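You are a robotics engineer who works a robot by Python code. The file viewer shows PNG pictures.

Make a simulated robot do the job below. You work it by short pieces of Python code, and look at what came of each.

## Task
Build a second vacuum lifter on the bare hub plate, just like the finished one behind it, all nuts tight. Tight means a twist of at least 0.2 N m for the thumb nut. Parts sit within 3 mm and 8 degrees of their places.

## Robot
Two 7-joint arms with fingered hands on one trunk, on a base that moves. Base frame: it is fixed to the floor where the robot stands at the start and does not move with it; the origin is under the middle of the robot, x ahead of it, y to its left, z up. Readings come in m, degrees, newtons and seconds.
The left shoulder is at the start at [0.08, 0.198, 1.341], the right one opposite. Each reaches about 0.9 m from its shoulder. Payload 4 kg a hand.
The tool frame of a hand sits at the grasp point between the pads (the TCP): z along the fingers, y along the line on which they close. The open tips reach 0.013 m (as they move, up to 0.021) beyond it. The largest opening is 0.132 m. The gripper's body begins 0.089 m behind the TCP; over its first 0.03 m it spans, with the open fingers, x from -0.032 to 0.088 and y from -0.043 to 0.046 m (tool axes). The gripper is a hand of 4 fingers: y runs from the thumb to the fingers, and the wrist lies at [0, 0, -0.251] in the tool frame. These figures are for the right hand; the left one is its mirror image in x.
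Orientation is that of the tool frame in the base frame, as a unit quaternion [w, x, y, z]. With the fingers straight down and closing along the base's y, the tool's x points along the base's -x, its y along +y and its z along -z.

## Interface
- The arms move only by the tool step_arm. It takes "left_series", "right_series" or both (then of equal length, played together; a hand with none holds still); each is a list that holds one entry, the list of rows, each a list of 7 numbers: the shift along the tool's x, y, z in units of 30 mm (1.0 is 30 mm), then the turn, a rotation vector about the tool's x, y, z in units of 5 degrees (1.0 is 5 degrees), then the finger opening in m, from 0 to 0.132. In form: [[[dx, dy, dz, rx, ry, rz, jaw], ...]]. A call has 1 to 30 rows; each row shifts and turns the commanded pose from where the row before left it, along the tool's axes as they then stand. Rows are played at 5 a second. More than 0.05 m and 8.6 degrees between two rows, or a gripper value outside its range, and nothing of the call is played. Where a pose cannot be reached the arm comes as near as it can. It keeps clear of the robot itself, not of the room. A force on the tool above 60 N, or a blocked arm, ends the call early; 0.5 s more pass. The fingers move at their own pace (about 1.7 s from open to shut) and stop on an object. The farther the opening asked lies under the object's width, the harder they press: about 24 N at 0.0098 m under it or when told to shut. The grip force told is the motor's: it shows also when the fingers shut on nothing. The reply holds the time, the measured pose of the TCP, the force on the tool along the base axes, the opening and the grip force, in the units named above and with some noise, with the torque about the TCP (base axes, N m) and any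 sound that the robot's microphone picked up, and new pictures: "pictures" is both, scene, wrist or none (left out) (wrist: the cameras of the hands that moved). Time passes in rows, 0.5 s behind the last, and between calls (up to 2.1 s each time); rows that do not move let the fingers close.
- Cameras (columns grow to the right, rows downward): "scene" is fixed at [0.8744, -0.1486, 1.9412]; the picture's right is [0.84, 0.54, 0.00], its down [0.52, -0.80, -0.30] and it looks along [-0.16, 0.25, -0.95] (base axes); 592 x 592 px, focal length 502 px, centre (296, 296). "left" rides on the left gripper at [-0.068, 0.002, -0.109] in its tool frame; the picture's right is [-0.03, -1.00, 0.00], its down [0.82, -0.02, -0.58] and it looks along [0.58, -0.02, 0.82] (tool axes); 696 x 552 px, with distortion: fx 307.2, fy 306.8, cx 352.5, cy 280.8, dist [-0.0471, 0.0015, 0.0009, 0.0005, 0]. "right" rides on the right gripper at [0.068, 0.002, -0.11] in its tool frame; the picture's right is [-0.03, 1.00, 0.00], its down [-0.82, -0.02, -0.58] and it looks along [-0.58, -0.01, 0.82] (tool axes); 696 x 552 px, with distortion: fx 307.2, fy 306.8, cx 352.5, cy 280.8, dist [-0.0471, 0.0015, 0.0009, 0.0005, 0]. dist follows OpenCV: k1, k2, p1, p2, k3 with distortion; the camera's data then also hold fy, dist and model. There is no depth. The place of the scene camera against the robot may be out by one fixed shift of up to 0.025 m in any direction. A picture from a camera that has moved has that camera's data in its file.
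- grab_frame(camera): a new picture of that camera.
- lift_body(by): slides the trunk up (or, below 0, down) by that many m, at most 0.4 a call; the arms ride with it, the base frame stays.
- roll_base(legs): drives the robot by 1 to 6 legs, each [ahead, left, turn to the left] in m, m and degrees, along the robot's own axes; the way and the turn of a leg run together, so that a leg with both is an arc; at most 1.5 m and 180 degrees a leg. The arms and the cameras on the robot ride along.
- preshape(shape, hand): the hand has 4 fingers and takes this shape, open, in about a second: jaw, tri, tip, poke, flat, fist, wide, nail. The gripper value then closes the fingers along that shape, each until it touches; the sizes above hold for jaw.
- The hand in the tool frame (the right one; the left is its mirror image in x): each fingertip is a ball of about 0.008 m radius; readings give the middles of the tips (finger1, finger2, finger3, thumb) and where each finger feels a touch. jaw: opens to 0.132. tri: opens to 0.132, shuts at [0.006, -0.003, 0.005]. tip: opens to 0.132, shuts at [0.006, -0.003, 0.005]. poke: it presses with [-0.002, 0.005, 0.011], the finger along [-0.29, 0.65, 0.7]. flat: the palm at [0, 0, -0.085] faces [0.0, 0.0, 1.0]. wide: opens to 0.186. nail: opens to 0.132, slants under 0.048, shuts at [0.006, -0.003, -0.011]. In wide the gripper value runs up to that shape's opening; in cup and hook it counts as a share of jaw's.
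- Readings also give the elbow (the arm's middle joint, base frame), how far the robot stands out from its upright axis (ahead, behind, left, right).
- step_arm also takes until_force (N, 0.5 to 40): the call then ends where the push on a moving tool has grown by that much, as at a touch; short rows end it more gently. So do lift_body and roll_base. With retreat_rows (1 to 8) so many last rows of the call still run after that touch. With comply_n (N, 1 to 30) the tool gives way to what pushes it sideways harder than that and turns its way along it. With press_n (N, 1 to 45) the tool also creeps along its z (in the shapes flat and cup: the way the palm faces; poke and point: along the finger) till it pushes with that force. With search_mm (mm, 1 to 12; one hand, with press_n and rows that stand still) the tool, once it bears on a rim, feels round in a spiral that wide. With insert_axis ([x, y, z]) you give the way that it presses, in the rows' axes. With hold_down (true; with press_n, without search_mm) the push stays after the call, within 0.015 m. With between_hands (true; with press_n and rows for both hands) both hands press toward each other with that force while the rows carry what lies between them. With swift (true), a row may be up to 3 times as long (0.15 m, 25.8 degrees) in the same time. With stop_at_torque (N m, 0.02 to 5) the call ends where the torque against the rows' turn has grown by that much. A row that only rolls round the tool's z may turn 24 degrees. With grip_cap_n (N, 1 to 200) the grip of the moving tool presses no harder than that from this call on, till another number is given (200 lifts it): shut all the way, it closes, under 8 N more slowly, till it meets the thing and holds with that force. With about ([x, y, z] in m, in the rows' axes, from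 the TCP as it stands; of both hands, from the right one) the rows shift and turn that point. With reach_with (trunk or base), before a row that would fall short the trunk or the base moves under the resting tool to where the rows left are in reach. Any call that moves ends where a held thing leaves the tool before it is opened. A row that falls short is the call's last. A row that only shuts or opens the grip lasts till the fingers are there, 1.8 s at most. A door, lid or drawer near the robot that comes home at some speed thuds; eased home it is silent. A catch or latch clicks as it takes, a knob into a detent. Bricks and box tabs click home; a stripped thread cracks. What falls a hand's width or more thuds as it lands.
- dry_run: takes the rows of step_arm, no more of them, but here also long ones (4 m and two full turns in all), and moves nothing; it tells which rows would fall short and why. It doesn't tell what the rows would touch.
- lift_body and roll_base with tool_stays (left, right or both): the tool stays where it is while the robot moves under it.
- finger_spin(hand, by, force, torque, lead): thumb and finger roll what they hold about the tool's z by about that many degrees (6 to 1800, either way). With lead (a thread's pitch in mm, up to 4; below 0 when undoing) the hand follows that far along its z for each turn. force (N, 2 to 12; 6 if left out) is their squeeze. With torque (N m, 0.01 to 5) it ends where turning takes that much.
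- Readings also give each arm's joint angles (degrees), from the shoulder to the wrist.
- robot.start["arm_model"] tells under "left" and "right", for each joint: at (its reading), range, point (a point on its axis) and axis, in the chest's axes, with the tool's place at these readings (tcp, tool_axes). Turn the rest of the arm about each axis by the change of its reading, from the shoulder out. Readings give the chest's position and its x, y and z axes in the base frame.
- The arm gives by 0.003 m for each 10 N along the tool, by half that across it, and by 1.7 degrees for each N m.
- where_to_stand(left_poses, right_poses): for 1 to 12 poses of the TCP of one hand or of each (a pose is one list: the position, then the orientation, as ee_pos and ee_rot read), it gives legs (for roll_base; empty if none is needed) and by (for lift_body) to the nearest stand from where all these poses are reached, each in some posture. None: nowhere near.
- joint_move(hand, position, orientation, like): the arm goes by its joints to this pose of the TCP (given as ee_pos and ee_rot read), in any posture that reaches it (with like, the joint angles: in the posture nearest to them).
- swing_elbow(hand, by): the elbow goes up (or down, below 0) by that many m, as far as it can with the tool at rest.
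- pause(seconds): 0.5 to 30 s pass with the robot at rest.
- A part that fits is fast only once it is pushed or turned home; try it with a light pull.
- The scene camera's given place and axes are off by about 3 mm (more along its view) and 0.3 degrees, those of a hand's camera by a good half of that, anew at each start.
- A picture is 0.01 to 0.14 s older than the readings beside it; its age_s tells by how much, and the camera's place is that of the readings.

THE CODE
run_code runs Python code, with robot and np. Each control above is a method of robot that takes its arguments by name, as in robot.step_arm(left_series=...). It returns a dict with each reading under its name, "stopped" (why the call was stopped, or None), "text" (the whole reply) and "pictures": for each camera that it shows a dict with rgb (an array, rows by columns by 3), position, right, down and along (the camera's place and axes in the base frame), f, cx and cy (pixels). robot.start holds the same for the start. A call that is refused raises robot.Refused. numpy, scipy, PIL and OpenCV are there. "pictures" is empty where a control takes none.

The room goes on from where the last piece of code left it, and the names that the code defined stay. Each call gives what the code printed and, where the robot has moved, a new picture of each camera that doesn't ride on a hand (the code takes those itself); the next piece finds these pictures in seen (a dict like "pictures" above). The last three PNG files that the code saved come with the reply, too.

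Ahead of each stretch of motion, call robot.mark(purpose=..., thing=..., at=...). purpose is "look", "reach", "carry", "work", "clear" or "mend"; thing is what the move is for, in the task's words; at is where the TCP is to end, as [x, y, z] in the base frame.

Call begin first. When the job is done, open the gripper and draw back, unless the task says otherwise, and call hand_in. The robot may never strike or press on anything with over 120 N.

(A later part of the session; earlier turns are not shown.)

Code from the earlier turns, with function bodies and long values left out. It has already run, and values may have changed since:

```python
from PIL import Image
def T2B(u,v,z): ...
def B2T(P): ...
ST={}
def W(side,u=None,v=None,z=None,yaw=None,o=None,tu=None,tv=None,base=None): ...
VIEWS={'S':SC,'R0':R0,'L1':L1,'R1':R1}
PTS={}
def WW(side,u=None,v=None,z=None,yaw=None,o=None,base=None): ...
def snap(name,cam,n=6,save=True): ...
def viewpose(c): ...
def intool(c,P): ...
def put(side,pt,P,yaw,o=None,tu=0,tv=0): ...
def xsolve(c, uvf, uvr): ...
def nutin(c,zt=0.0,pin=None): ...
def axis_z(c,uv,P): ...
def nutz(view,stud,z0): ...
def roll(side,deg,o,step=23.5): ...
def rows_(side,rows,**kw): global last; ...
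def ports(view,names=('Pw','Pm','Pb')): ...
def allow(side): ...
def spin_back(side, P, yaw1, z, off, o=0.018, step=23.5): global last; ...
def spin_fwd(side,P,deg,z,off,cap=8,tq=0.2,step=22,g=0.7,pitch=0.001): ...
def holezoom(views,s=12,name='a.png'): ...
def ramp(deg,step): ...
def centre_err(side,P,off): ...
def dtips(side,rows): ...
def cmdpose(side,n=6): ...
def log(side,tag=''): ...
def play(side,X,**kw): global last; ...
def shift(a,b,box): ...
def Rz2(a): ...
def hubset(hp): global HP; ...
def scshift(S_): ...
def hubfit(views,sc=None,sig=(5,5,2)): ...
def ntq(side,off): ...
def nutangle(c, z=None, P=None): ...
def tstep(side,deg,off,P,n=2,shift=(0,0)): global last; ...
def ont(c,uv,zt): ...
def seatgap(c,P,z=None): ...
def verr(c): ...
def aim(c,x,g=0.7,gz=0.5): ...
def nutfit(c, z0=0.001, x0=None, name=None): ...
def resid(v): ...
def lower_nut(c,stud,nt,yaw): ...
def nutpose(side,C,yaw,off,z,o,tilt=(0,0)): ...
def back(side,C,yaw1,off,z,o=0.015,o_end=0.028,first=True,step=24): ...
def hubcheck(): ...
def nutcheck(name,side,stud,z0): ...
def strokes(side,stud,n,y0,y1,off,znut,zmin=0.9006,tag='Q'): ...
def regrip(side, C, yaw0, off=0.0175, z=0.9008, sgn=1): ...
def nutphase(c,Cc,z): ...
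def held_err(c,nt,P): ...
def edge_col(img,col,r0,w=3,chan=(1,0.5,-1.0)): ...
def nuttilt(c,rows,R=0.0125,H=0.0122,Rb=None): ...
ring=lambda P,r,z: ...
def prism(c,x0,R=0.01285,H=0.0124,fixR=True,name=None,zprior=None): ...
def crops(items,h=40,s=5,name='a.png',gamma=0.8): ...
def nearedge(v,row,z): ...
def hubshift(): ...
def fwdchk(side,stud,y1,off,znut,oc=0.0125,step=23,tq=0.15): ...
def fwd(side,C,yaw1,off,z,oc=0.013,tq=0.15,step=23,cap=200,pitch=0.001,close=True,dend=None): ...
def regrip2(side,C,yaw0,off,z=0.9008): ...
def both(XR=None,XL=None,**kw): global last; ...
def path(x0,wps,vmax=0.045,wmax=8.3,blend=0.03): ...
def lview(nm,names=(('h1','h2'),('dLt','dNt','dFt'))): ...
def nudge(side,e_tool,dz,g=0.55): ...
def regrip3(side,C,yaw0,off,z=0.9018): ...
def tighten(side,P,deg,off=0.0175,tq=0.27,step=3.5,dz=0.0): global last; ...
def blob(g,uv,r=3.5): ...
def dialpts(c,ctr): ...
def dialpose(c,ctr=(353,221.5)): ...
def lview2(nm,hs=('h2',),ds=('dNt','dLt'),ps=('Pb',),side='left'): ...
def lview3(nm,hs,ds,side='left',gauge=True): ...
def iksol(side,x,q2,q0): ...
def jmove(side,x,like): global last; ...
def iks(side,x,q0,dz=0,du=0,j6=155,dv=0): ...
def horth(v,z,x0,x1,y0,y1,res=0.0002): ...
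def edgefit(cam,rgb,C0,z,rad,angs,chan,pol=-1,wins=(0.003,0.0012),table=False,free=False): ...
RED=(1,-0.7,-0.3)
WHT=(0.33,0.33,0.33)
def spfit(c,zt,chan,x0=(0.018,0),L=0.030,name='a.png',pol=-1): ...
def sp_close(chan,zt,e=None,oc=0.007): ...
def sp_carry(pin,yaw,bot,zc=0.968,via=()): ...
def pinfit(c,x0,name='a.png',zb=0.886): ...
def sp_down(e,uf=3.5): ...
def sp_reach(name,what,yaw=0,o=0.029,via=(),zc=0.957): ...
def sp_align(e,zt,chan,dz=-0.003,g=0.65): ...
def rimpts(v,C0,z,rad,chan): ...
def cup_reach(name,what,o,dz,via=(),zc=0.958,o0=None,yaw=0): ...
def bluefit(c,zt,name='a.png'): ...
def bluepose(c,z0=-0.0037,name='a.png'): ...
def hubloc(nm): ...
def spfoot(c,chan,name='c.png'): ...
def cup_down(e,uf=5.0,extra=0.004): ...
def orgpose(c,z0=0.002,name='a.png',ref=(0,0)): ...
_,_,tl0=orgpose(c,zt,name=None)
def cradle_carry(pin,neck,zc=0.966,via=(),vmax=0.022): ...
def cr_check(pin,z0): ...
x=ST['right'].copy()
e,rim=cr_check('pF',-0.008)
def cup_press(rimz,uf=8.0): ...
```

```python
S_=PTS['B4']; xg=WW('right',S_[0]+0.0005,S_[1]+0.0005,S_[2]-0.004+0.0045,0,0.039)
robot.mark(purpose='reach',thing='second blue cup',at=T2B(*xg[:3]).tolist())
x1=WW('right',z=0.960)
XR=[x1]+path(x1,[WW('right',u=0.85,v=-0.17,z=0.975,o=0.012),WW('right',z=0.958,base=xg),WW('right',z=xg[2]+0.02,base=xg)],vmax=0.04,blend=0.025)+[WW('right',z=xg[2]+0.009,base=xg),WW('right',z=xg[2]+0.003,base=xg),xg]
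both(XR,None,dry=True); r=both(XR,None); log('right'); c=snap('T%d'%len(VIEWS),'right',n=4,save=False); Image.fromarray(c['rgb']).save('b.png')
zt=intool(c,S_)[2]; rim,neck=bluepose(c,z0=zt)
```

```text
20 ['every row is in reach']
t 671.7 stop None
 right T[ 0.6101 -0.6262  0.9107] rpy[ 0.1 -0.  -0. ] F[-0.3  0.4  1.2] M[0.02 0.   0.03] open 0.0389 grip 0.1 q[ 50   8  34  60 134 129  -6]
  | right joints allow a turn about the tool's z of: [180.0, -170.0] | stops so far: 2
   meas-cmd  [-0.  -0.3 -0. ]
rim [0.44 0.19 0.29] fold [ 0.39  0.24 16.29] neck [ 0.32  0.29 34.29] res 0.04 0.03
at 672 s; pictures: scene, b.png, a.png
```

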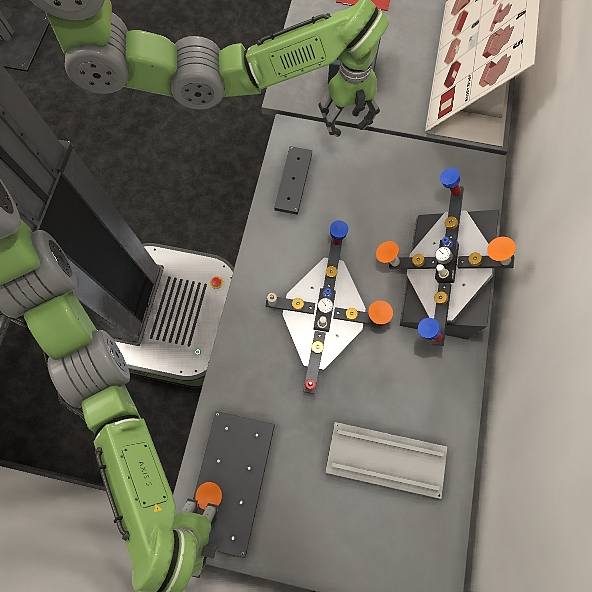

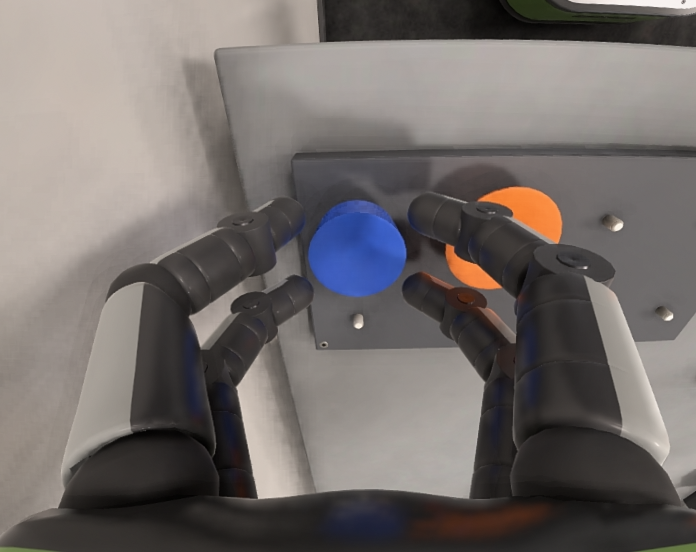

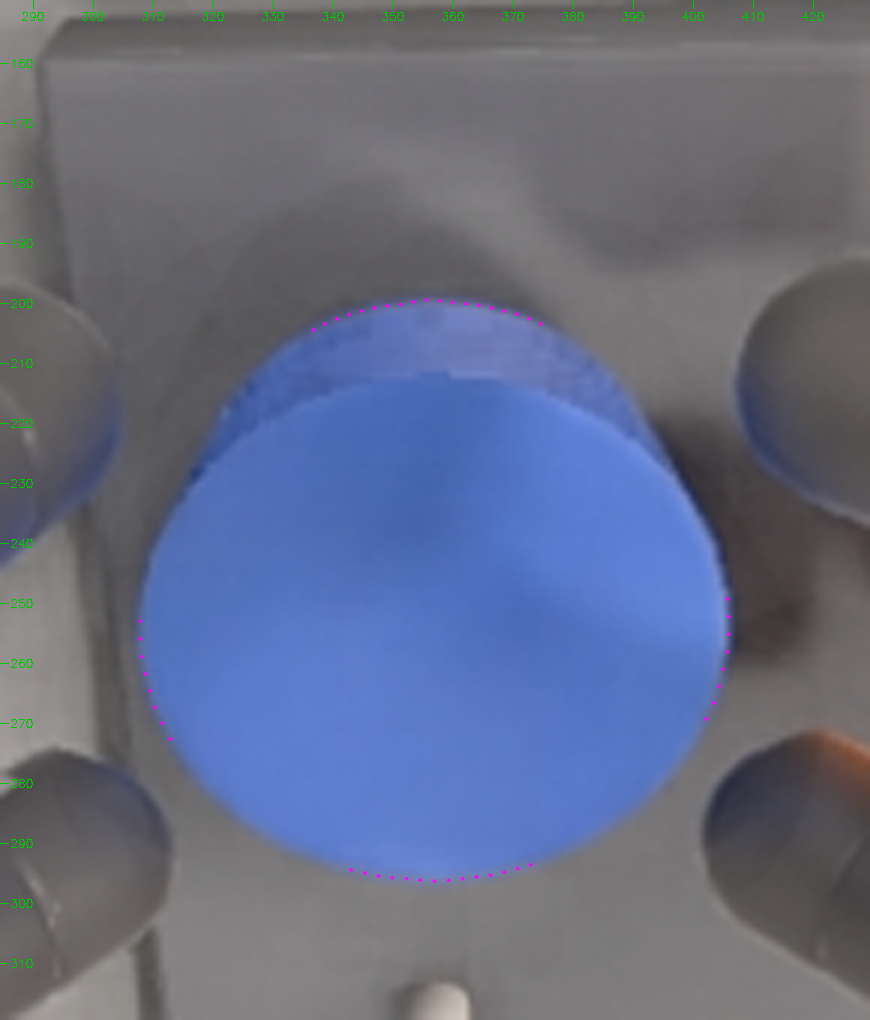

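```python
x=W('right',o=0.031,z=ST['right'][2]-0.0005)
r=play('right',[x]+[W('right',o=0.016,base=x)]*3); print(r['right_fingertips'],r.get('right_touch'))
c=snap('T%d'%len(VIEWS),'right',n=4,save=False); rim,neck=bluepose(c,name=None)
if np.hypot(*(neck-rim)[:2])<0.002 and r['right_grasp_force']>10:
    NK=np.array([rim[0],rim[1],neck[2]])
    robot.mark(purpose='carry',thing='blue cup onto the right arm pin',at=T2B(*put('right',NK,[*PTS['pR'][:2],0.916],0)[:3]).tolist())
    c=sp_carry('pR',0,NK,zc=0.972); rim,neck=bluepose(c)
    hubloc(list(VIEWS)[-1]); Pt,t=spfoot(c,RED); print(PTS['pR'],(intool(c,PTS['pR'])*1000).round(2)); e=t*0.6+intool(c,PTS['pR'])*0.4-neck; print('pin - neck',(e*1000).round(2))
```

```text
t 673.5 stop None
 right T[ 0.6103 -0.6259  0.9092] rpy[ 0.1 -0.  -0. ] F[ 0.3 -0.7 -0.4] M[-0.   -0.01 -0.01] open 0.0246 grip 21.8 q[ 50   8  34  60 134 129  -6]
  | right joints allow a turn about the tool's z of: [180.0, -170.0] | stops so far: 2
[[0.0177, 0.0154, 0.0029], [-0.0173, 0.0127, 0.0027], [-0.0177, -0.0158, 0.003], [0.0191, -0.016, 0.0026]] [[0.0151, 0.011, 0.0019], [-0.015, 0.0102, 0.0023], [-0.0146, -0.0124, 0.0018], [0.0157, -0.0129, 0.0023]]
rim [ 0.25 -0.97 -3.84] fold [ 0.35 -0.8  12.16] neck [ 0.46 -0.6  30.16] res 0.02 0.02
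16 ['every row is in reach']
t 677.9 stop None
 right T[ 0.7563 -0.3155  0.9602] rpy[ 0.  0. -0.] F[-1.5  0.2  0.7] M[0.01 0.01 0.  ] open 0.0245 grip 21.3 q[  6   7  36  69 121 146  26]
  | right joints allow a turn about the tool's z of: [160.0, -210.0] | stops so far: 2
   meas-cmd  [-1.1 -0.7 -0.4]
rim [-0.24 -0.94 -3.51] fold [-0.13 -0.81 12.49] neck [-0.01 -0.67 30.49] res 0.02 0.07
T171 dNt [641.  137.7] [ 0.7239 -0.1526] d 4.2 rms 0.10 good 1.00
T171 dRt [530.4 190.5] [ 0.7549 -0.2091] d 4.3 rms 0.05 good 1.00
T171 sRt [493.9 200.5] [ 0.7556 -0.2371] d 3.8 rms 0.03 good 1.00
T171 dv [ 0.04 -0.03  0.14 -0.   -0.01  0.02] {'dNt': [0.0, 0.3], 'dRt': [0.0, 0.1], 'sRt': [-0.1, -0.3]}
spacer foot [ 0.7565 -0.3172  0.886 ] res 0.06 pin top in tool [-0.41 -0.66 35.16]
[ 0.75693091 -0.31677566  0.9245    ] [-0.83 -0.26 35.16]
pin - neck [-0.56  0.17  4.67]
at 678 s; pictures: scene, b.png, a.png, c.png
```

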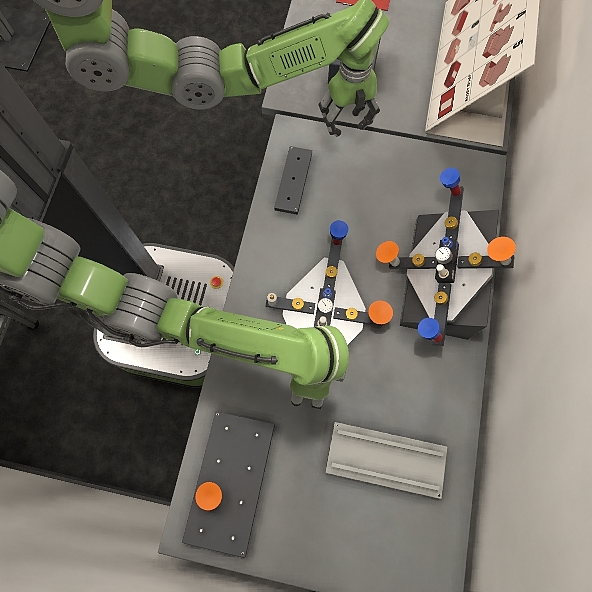

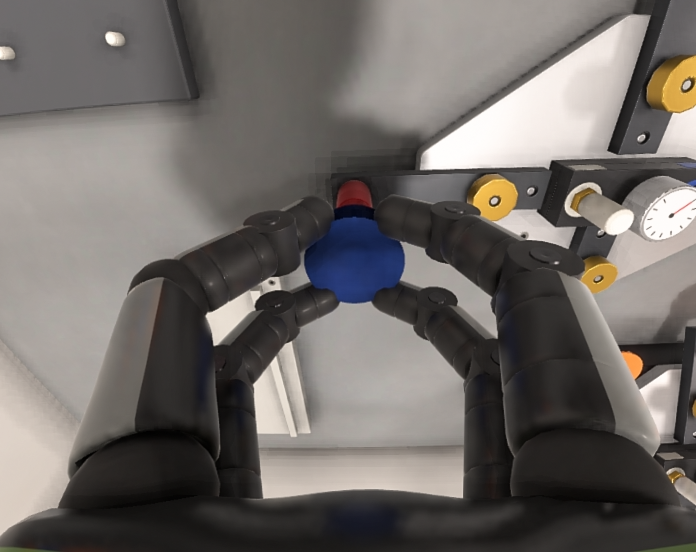

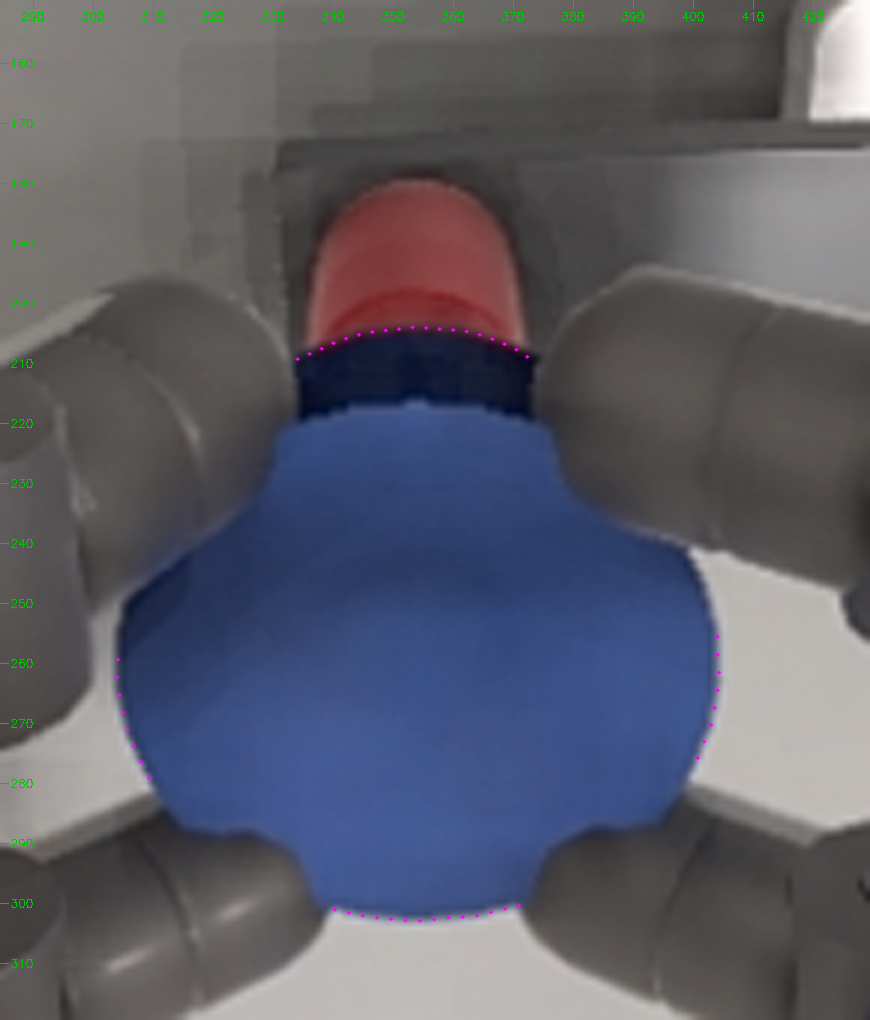

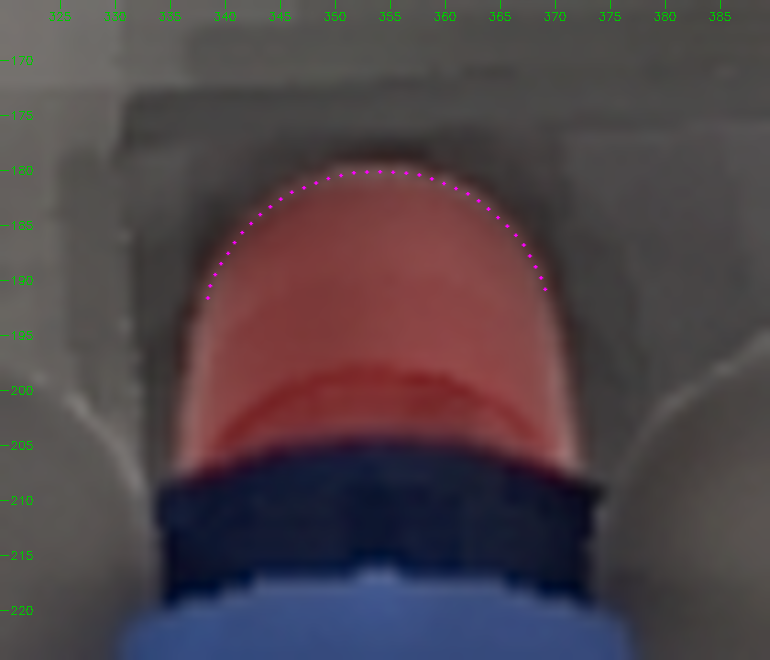

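```python
c=cup_down(e); rim,neck=bluepose(c); p_,Rt=viewpose(c); print('rim',B2T(p_+Rt@rim).round(4),'neck',B2T(p_+Rt@neck).round(4))
```

```text
t 680.0 stop None
 right T[ 0.7581 -0.3154  0.9456] rpy[-0.1  0.  -0. ] F[-1.4  0.6  4.5] M[-0.02  0.04  0.04] open 0.0246 grip 21.5 q[  6   8  32  70 124 142  29]
  | right joints allow a turn about the tool's z of: [150.0, -210.0] | heard: snap | stops so far: 2
[[0.0155, 0.0104, 0.0019], [-0.0147, 0.0102, 0.0019], [-0.0151, -0.0126, 0.0021], [0.0161, -0.013, 0.002]]
T172 dNt [662.3 142.2] [ 0.7246 -0.152 ] d 4.2 rms 0.08 good 1.00
T172 dRt [542.6 198.1] [ 0.7557 -0.2086] d 4.3 rms 0.05 good 1.00
T172 dv [-0.17 -0.51  0.05  0.01 -0.01 -0.01] {'dNt': [-0.0, 0.1], 'dRt': [-0.0, -0.2]}
tcp [ 0.757 -0.316  0.945]
rim [ 0.04 -0.91 -3.99] fold [ 0.04 -0.79 12.01] neck [ 0.04 -0.66 30.01] res 0.04 0.04
rim [ 0.757  -0.3169  0.949 ] neck [ 0.757  -0.3167  0.915 ]
at 680 s; pictures: scene, b.png, a.png
```

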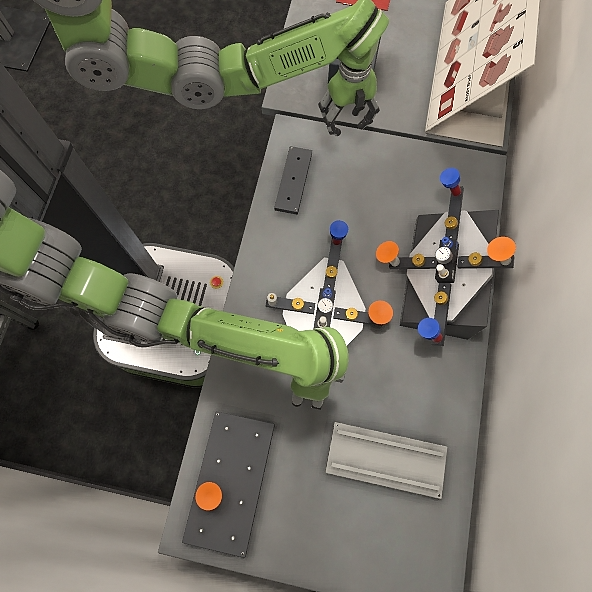

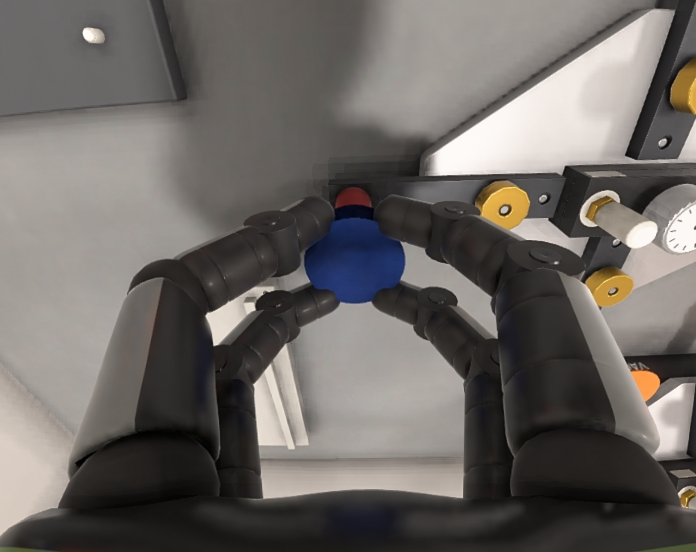

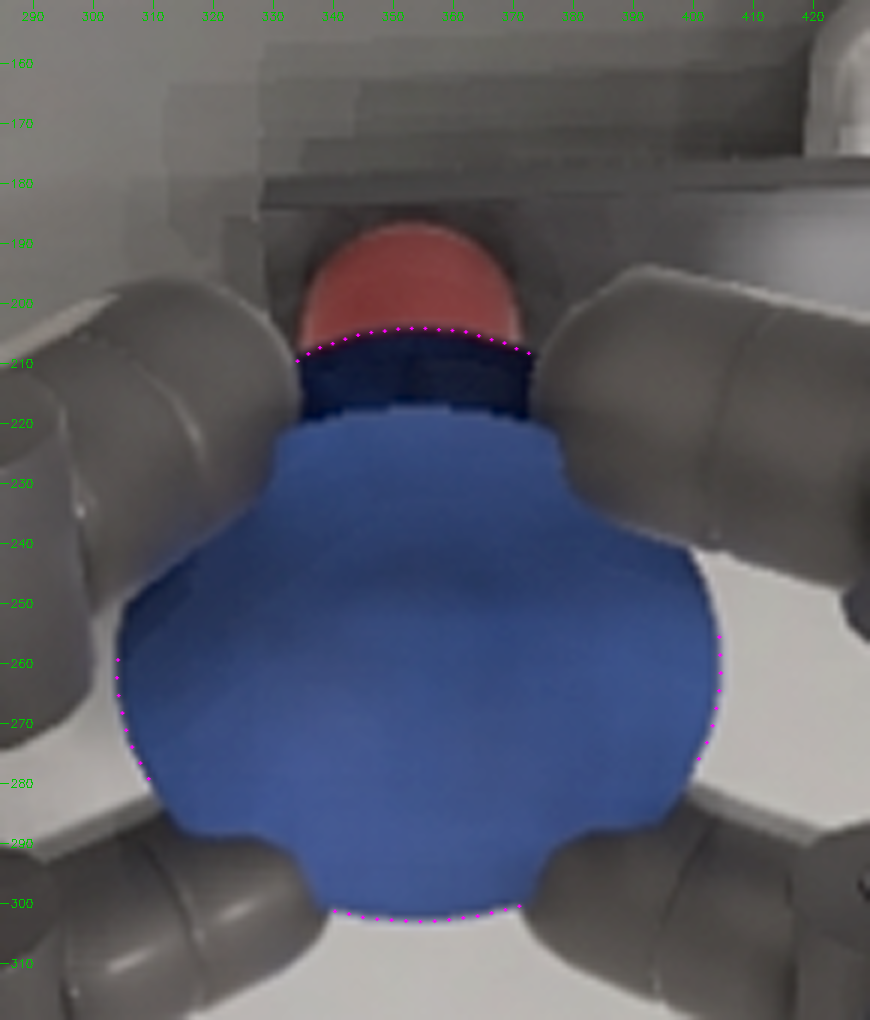

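```python
c,zt=cup_reach('O3','last orange cup',0.052,-0.0112,o0=0.040,zc=0.978); rim,neck,tl=orgpose(c,z0=zt,ref=tl0)
```

```text
17 ['every row is in reach']
t 685.7 stop None
 right T[ 0.6098 -0.5642  0.8922] rpy[ 0.1 -0.  -0. ] F[-0.4 -0.3  0.4] M[ 0.01 -0.04 -0.03] open 0.0520 grip 0.0 q[ 44  -1  34  70 133 130   0]
  | right joints allow a turn about the tool's z of: [170.0, -180.0] | stops so far: 2
   meas-cmd  [-0.8 -1.2 -0.8]
rim [-1.23  0.86 -7.13] tilt [0.2 0.4] neck [-1.16  1.02 15.87] res 0.03
at 686 s; pictures: scene, b.png, a.png
```

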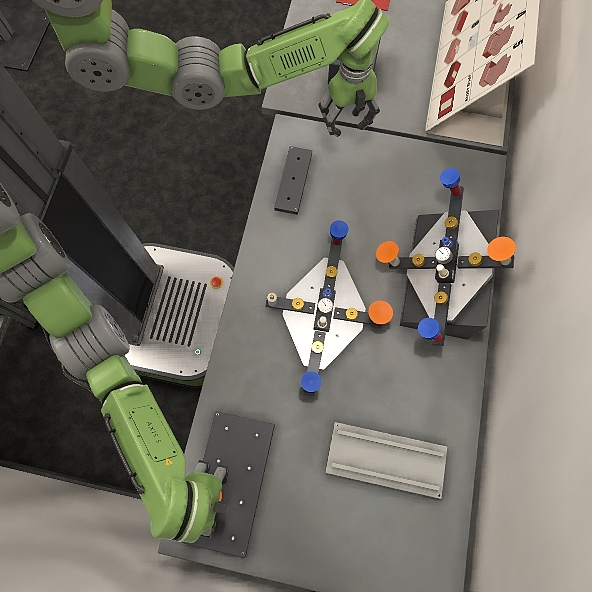

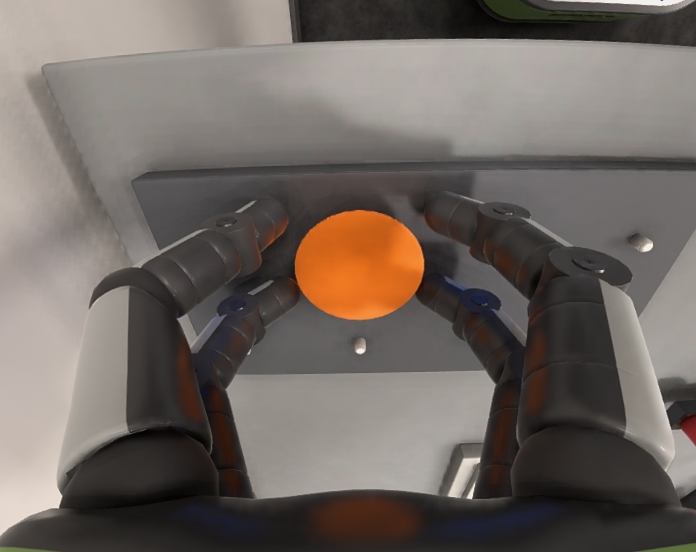

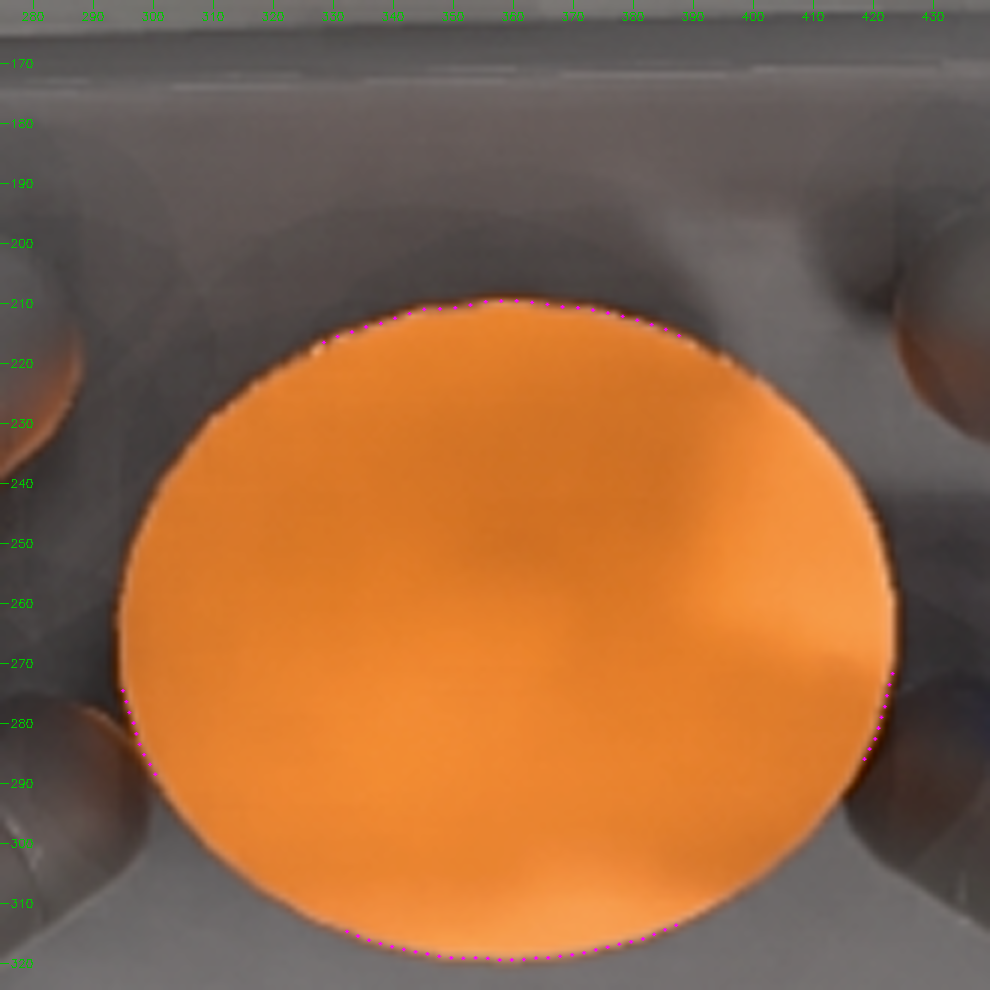

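```python
x=nudge('right',np.array([-0.0005,0.0007,0]),0,0.6); x[6]=0.041
r=play('right',[x,W('right',o=0.035,base=x),W('right',o=0.0305,base=x),W('right',o=0.0305,base=x),W('right',o=0.0305,base=x)]); print(r['right_fingertips'],r.get('right_touch'))
c=snap('T%d'%len(VIEWS),'right',n=3,save=False); rim,neck,tl=orgpose(c,z0=-0.007,ref=tl0)
if not r['stopped'] and abs(np.degrees(tl)).max()<4:
    robot.mark(purpose='carry',thing='orange cup onto the near arm pin',at=T2B(PTS['pN'][0],PTS['pN'][1],0.93).tolist())
    x0=ST['right'].copy(); r=play('right',[W('right',z=x0[2]+dz) for dz in (0.0015,0.003,0.005,0.008,0.012,0.018)]); print(r['right_fingertips'],r.get('right_touch'))
    c=snap('T%d'%len(VIEWS),'right',n=4,save=False); rim,neck,tl=orgpose(c,z0=-0.004,ref=tl0)
```

```text
t 687.7 stop None
 right T[ 0.6094 -0.5631  0.8936] rpy[ 0.1 -0.  -0. ] F[-0.5 -0.  -0.1] M[-0.01 -0.01 -0.01] open 0.0294 grip 0.0 q[ 44  -1  34  70 133 130   0]
  | right joints allow a turn about the tool's z of: [170.0, -180.0] | stops so far: 2
[[0.0179, 0.0226, 0.0046], [-0.018, 0.0231, 0.005], [-0.018, -0.023, 0.0052], [0.0188, -0.0223, 0.0062]] None
rim [-1.38  1.23 -6.66] tilt [0.1 0.3] neck [-1.34  1.34 16.34] res 0.04
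t 689.3 stop None
 right T[ 0.6101 -0.5625  0.9114] rpy[ 0.  0. -0.] F[ 0.3 -0.1 -0.3] M[-0.01 -0.04 -0.01] open 0.0294 grip 0.0 q[ 44  -2  37  71 130 134  -3]
  | right joints allow a turn about the tool's z of: [180.0, -180.0] | stops so far: 2
[[0.0179, 0.0226, 0.0046], [-0.018, 0.0231, 0.005], [-0.018, -0.023, 0.0052], [0.0188, -0.0223, 0.0062]] None
rim [-1.33  1.02 -3.78] tilt [0.1 2. ] neck [-1.3   1.82 19.22] res 0.03
at 689 s; pictures: scene, a.png
```

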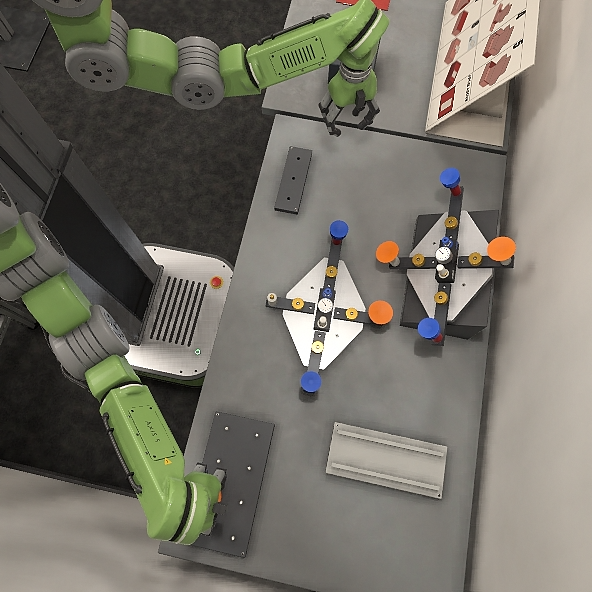

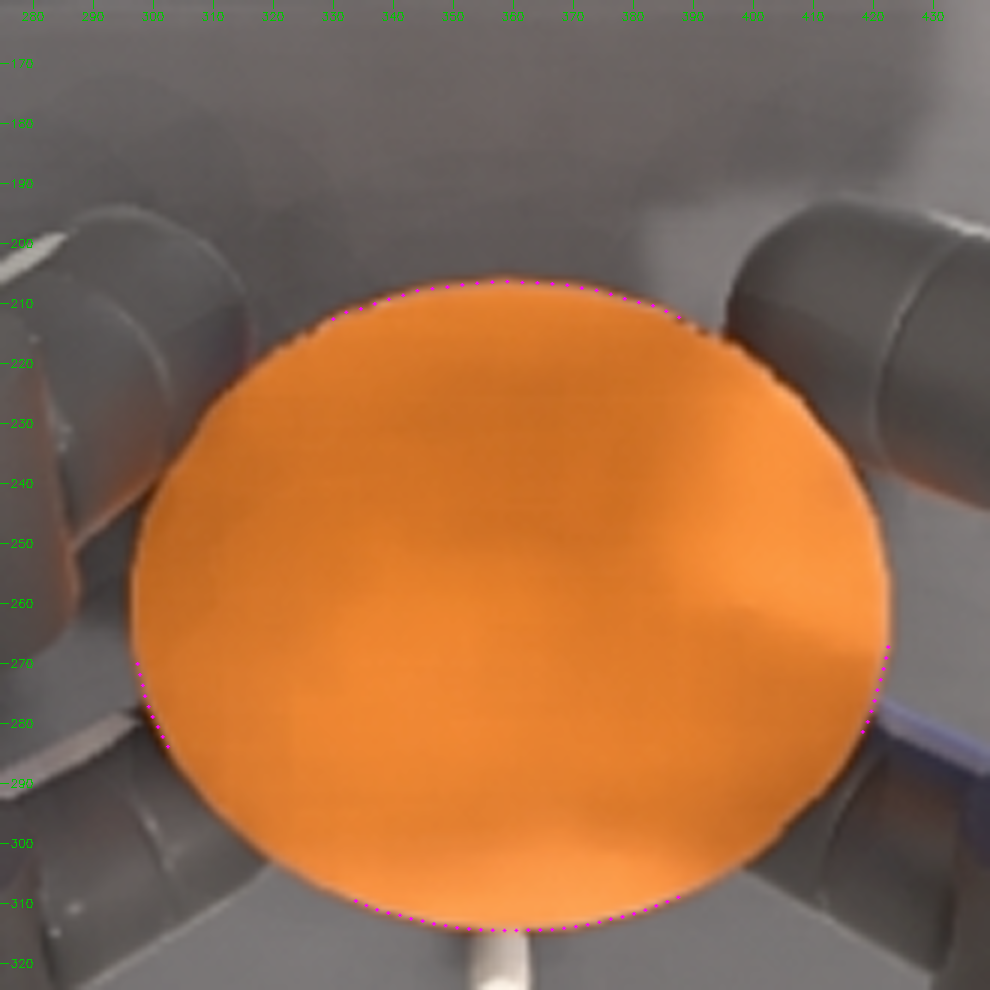

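```python
c=cradle_carry('pN',neck,zc=0.958,via=[WW('right',0.668,-0.35,0.958,0)]); rim,neck,tl=orgpose(c,z0=-0.004,ref=tl0)
hubloc(list(VIEWS)[-1]); Pt,t=spfoot(c,WHT); print(PTS['pN'],(intool(c,PTS['pN'])*1000).round(2)); e=t*0.6+intool(c,PTS['pN'])*0.4-neck; print('pin - neck',(e*1000).round(2))
```

```text
23 ['every row is in reach']
t 695.0 stop None
 right T[ 0.6397 -0.1578  0.9474] rpy[ 0.  0. -0.] F[-0.4 -0.1 -0.2] M[ 0.02 -0.02  0.01] open 0.0294 grip 0.1 q[-18 -17  44  85 119 149  48]
  | right joints allow a turn about the tool's z of: [130.0, -240.0] | stops so far: 2
  err mm right [ 0.3  1.  -1.3] rows 23
   meas-cmd  [ 0.6  0.8 -1.5]
[[0.0179, 0.0226, 0.0046], [-0.018, 0.0231, 0.005], [-0.018, -0.023, 0.0052], [0.0188, -0.0223, 0.0062]] None
rim [-1.73  1.1  -3.15] tilt [-0.3  2.7] neck [-1.86  2.19 19.85] res 0.06
spacer foot [ 0.6411 -0.1568  0.886 ] res 0.04 pin top in tool [-1.11  1.16 22.71]
[ 0.64068361 -0.15690303  0.9245    ] [-0.69  1.03 22.71]
pin - neck [ 0.92 -1.08  2.86]
at 695 s; pictures: scene, b.png, a.png, c.png
```

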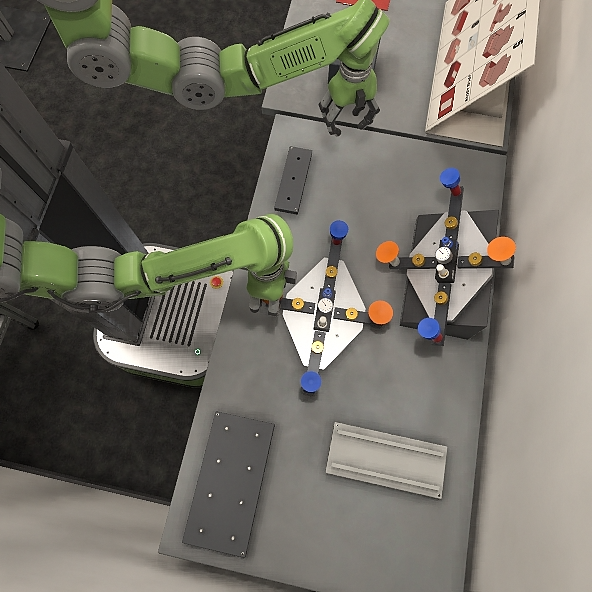

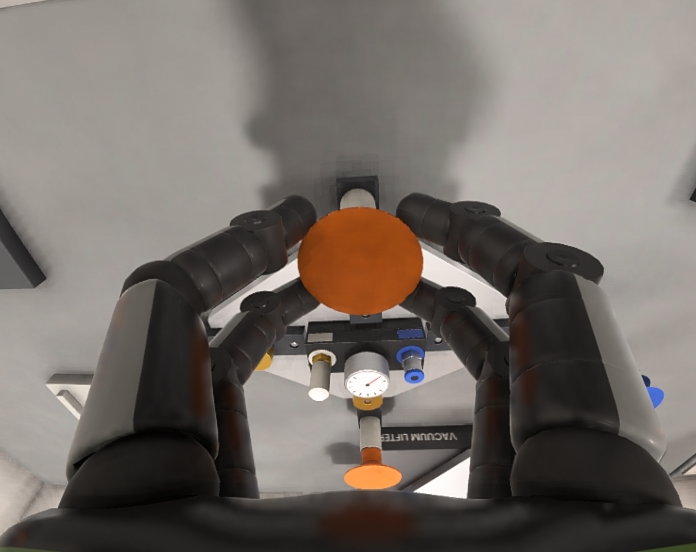

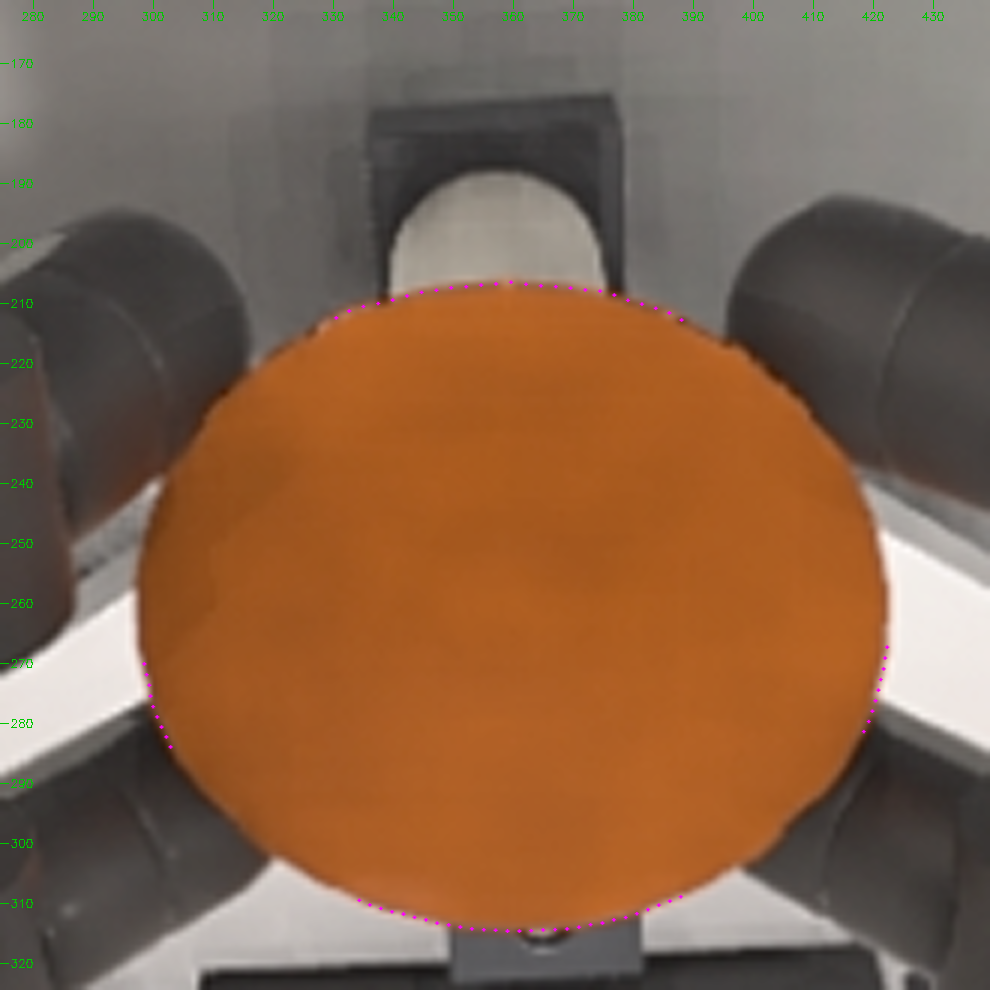

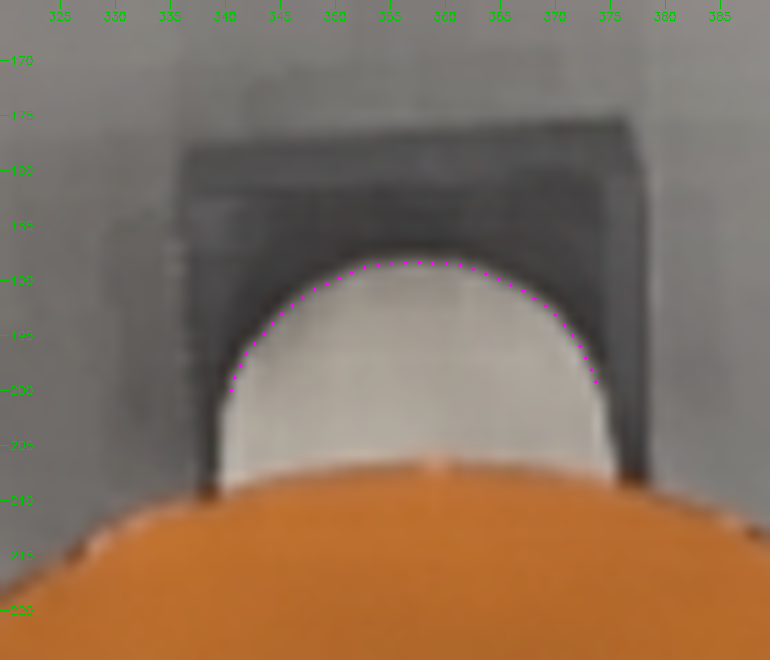

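```python
e=np.array([0.0007,-0.00095,0.003])
r=play('right',[nudge('right',e,-0.001,0.7)]); e,rim=cr_check('pN',-0.0035)
```

```text
t 695.5 stop None
 right T[ 0.6393 -0.1592  0.9481] rpy[ 0.  0. -0.] F[ 0.3  1.1 -0.1] M[ 0.    0.01 -0.02] open 0.0294 grip 0.1 q[-18 -17  44  86 119 148  48]
  | right joints allow a turn about the tool's z of: [130.0, -240.0] | stops so far: 2
rim [-1.74  1.07 -3.13] tilt [-0.3  2.9] neck [-1.85  2.25 19.87] res 0.06
spacer foot [ 0.6418 -0.1562  0.886 ] res 0.03 pin top in tool [-2.04  3.21 23.03]
pin - neck [0.26 0.69 3.17] rim z 0.9507
at 696 s; pictures: scene, b.png, a.png
```

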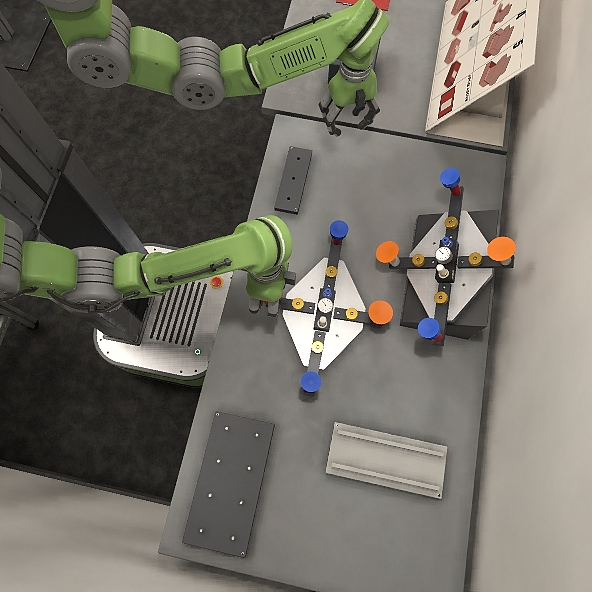

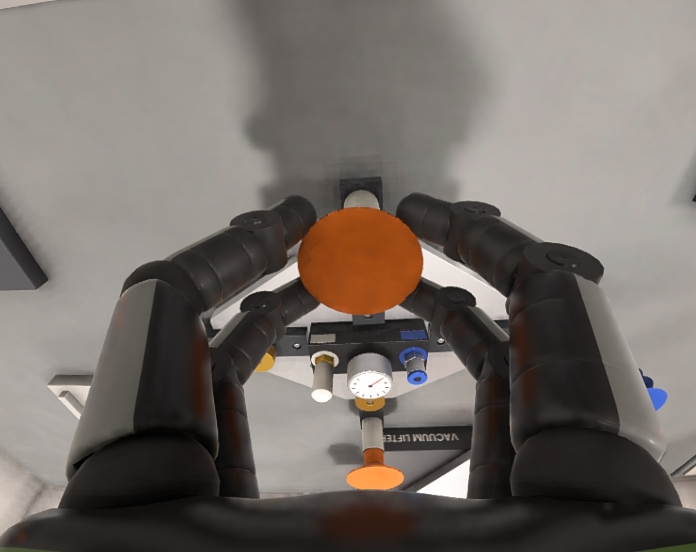

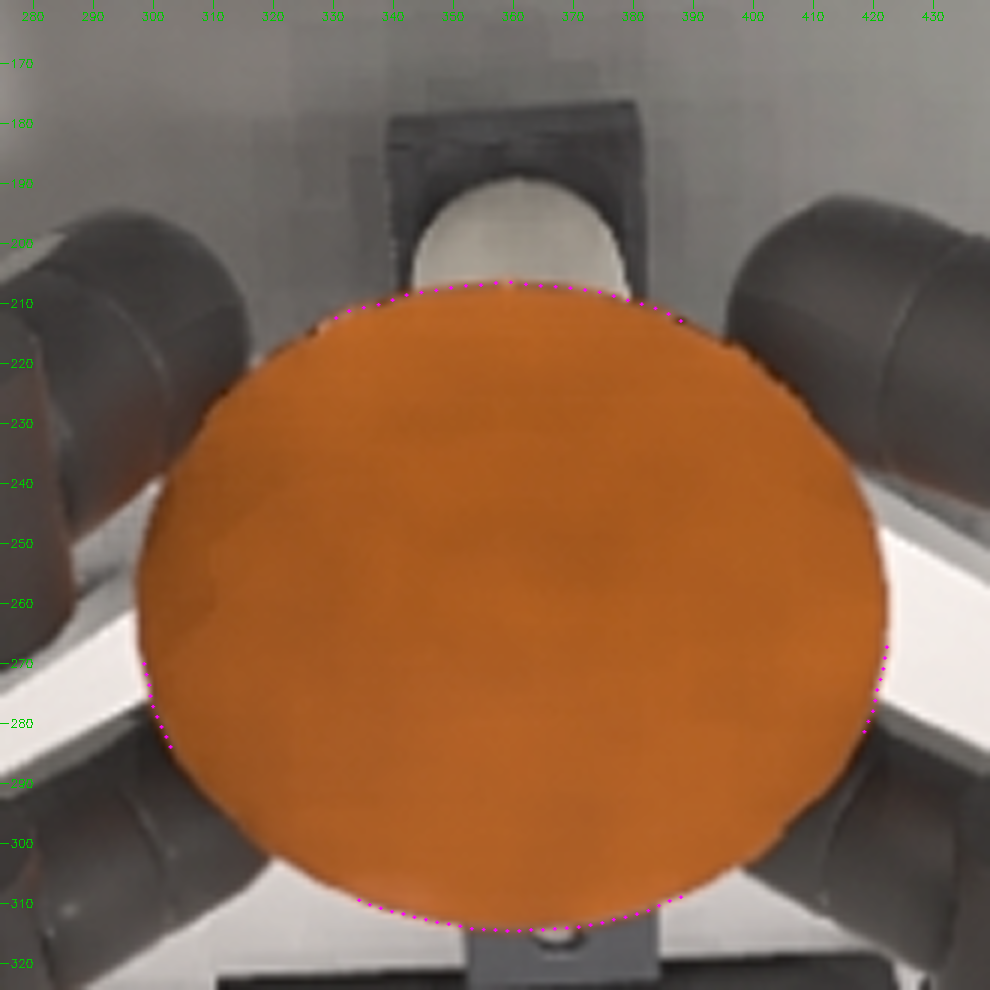

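```python
NKc=np.array([-0.0016,0.0020,0.0195])
e=np.array([-0.0004,0.0012,0.003])
r=play('right',[nudge('right',e,-0.0015,0.35)]); e,rim=cr_check('pN',-0.0035)
c=list(VIEWS.values())[-1]; Pt,t=spfoot(c,WHT,name=None); print(((t-NKc)*1000).round(2))
```

```text
t 696.0 stop None
 right T[ 0.6399 -0.1584  0.9447] rpy[ 0.   0.1 -0. ] F[-0.4 -0.1  0.6] M[-0.02 -0.02 -0.01] open 0.0294 grip 0.0 q[-18 -17  44  86 120 148  48]
  | right joints allow a turn about the tool's z of: [130.0, -240.0] | stops so far: 2
rim [-1.71  1.1  -3.15] tilt [-0.3  2.8] neck [-1.83  2.23 19.85] res 0.07
spacer foot [ 0.641  -0.1563  0.886 ] res 0.03 pin top in tool [-2.04  2.99 20.7 ]
pin - neck [-0.1   0.52  0.85] rim z 0.9484
spacer foot [ 0.641  -0.1563  0.886 ] res 0.03 pin top in tool [-2.04  2.99 20.7 ]
[-0.44  0.99  1.2 ]
at 696 s; pictures: scene, b.png, a.png
```

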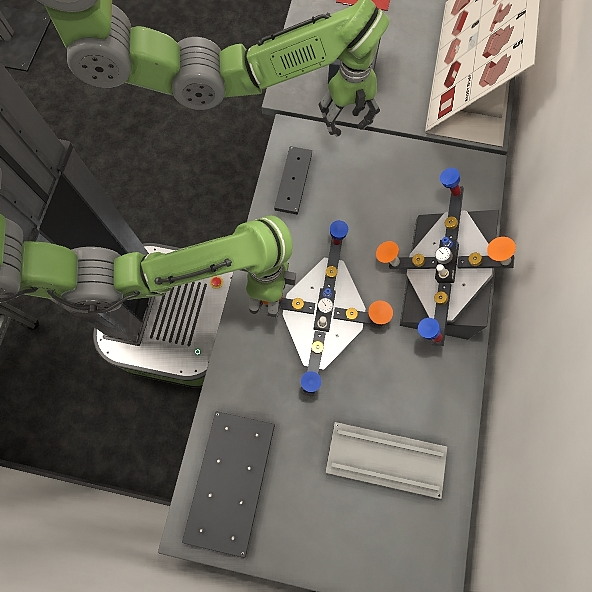

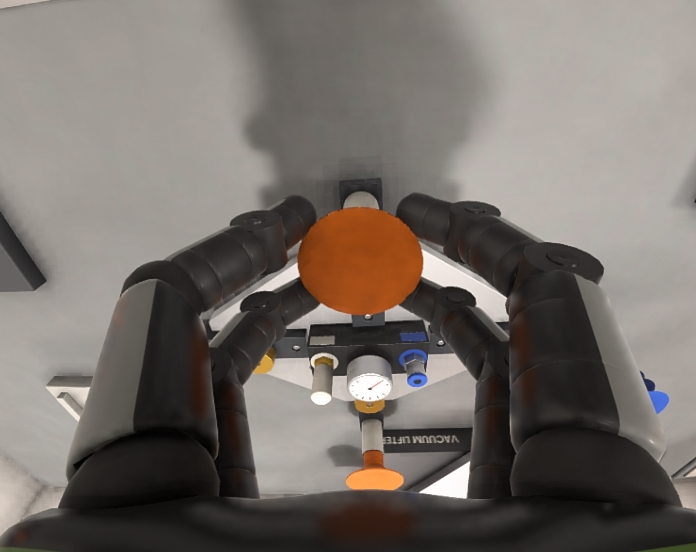

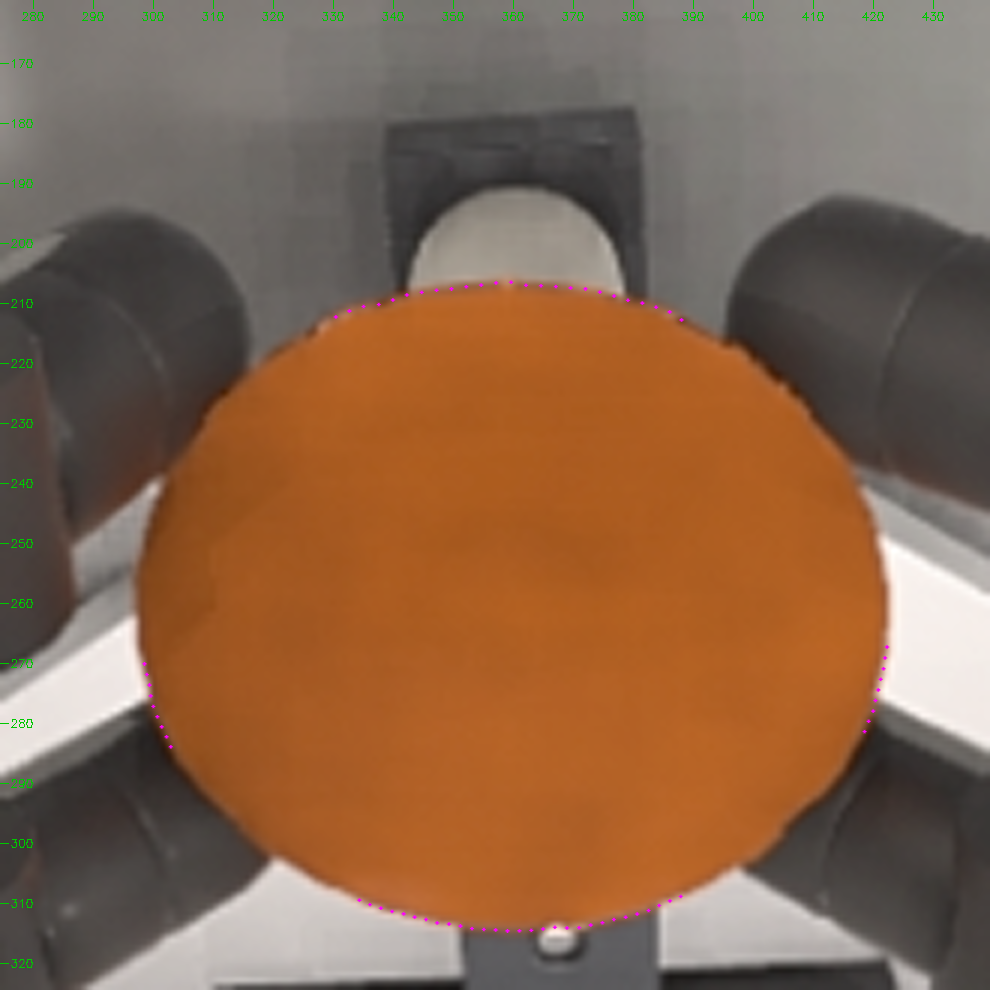

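```python
x=nudge('right',np.array([-0.0003,0.001,0]),0,0.4)
r=play('right',[x]); c=snap('T%d'%len(VIEWS),'right',n=3,save=False); Pt,t=spfoot(c,WHT,name=None); e=t-NKc; print((e*1000).round(2))
if np.hypot(*e[:2])<0.0007:
    x=ST['right'].copy(); r=play('right',[W('right',z=x[2]-d) for d in (0.001,0.002,0.0035,0.005)]); e,rim=cr_check('pN',-0.0035)
```

```text
t 696.5 stop None
 right T[ 0.6389 -0.1581  0.9459] rpy[ 0.  0. -0.] F[-0.6  0.2 -0.2] M[-0.01  0.   -0.04] open 0.0294 grip 0.0 q[-18 -17  44  86 120 148  48]
  | right joints allow a turn about the tool's z of: [130.0, -240.0] | stops so far: 2
spacer foot [ 0.6412 -0.1562  0.886 ] res 0.03 pin top in tool [-2.72  2.76 21.21]
[-1.12  0.76  1.71]
at 697 s; pictures: scene
```

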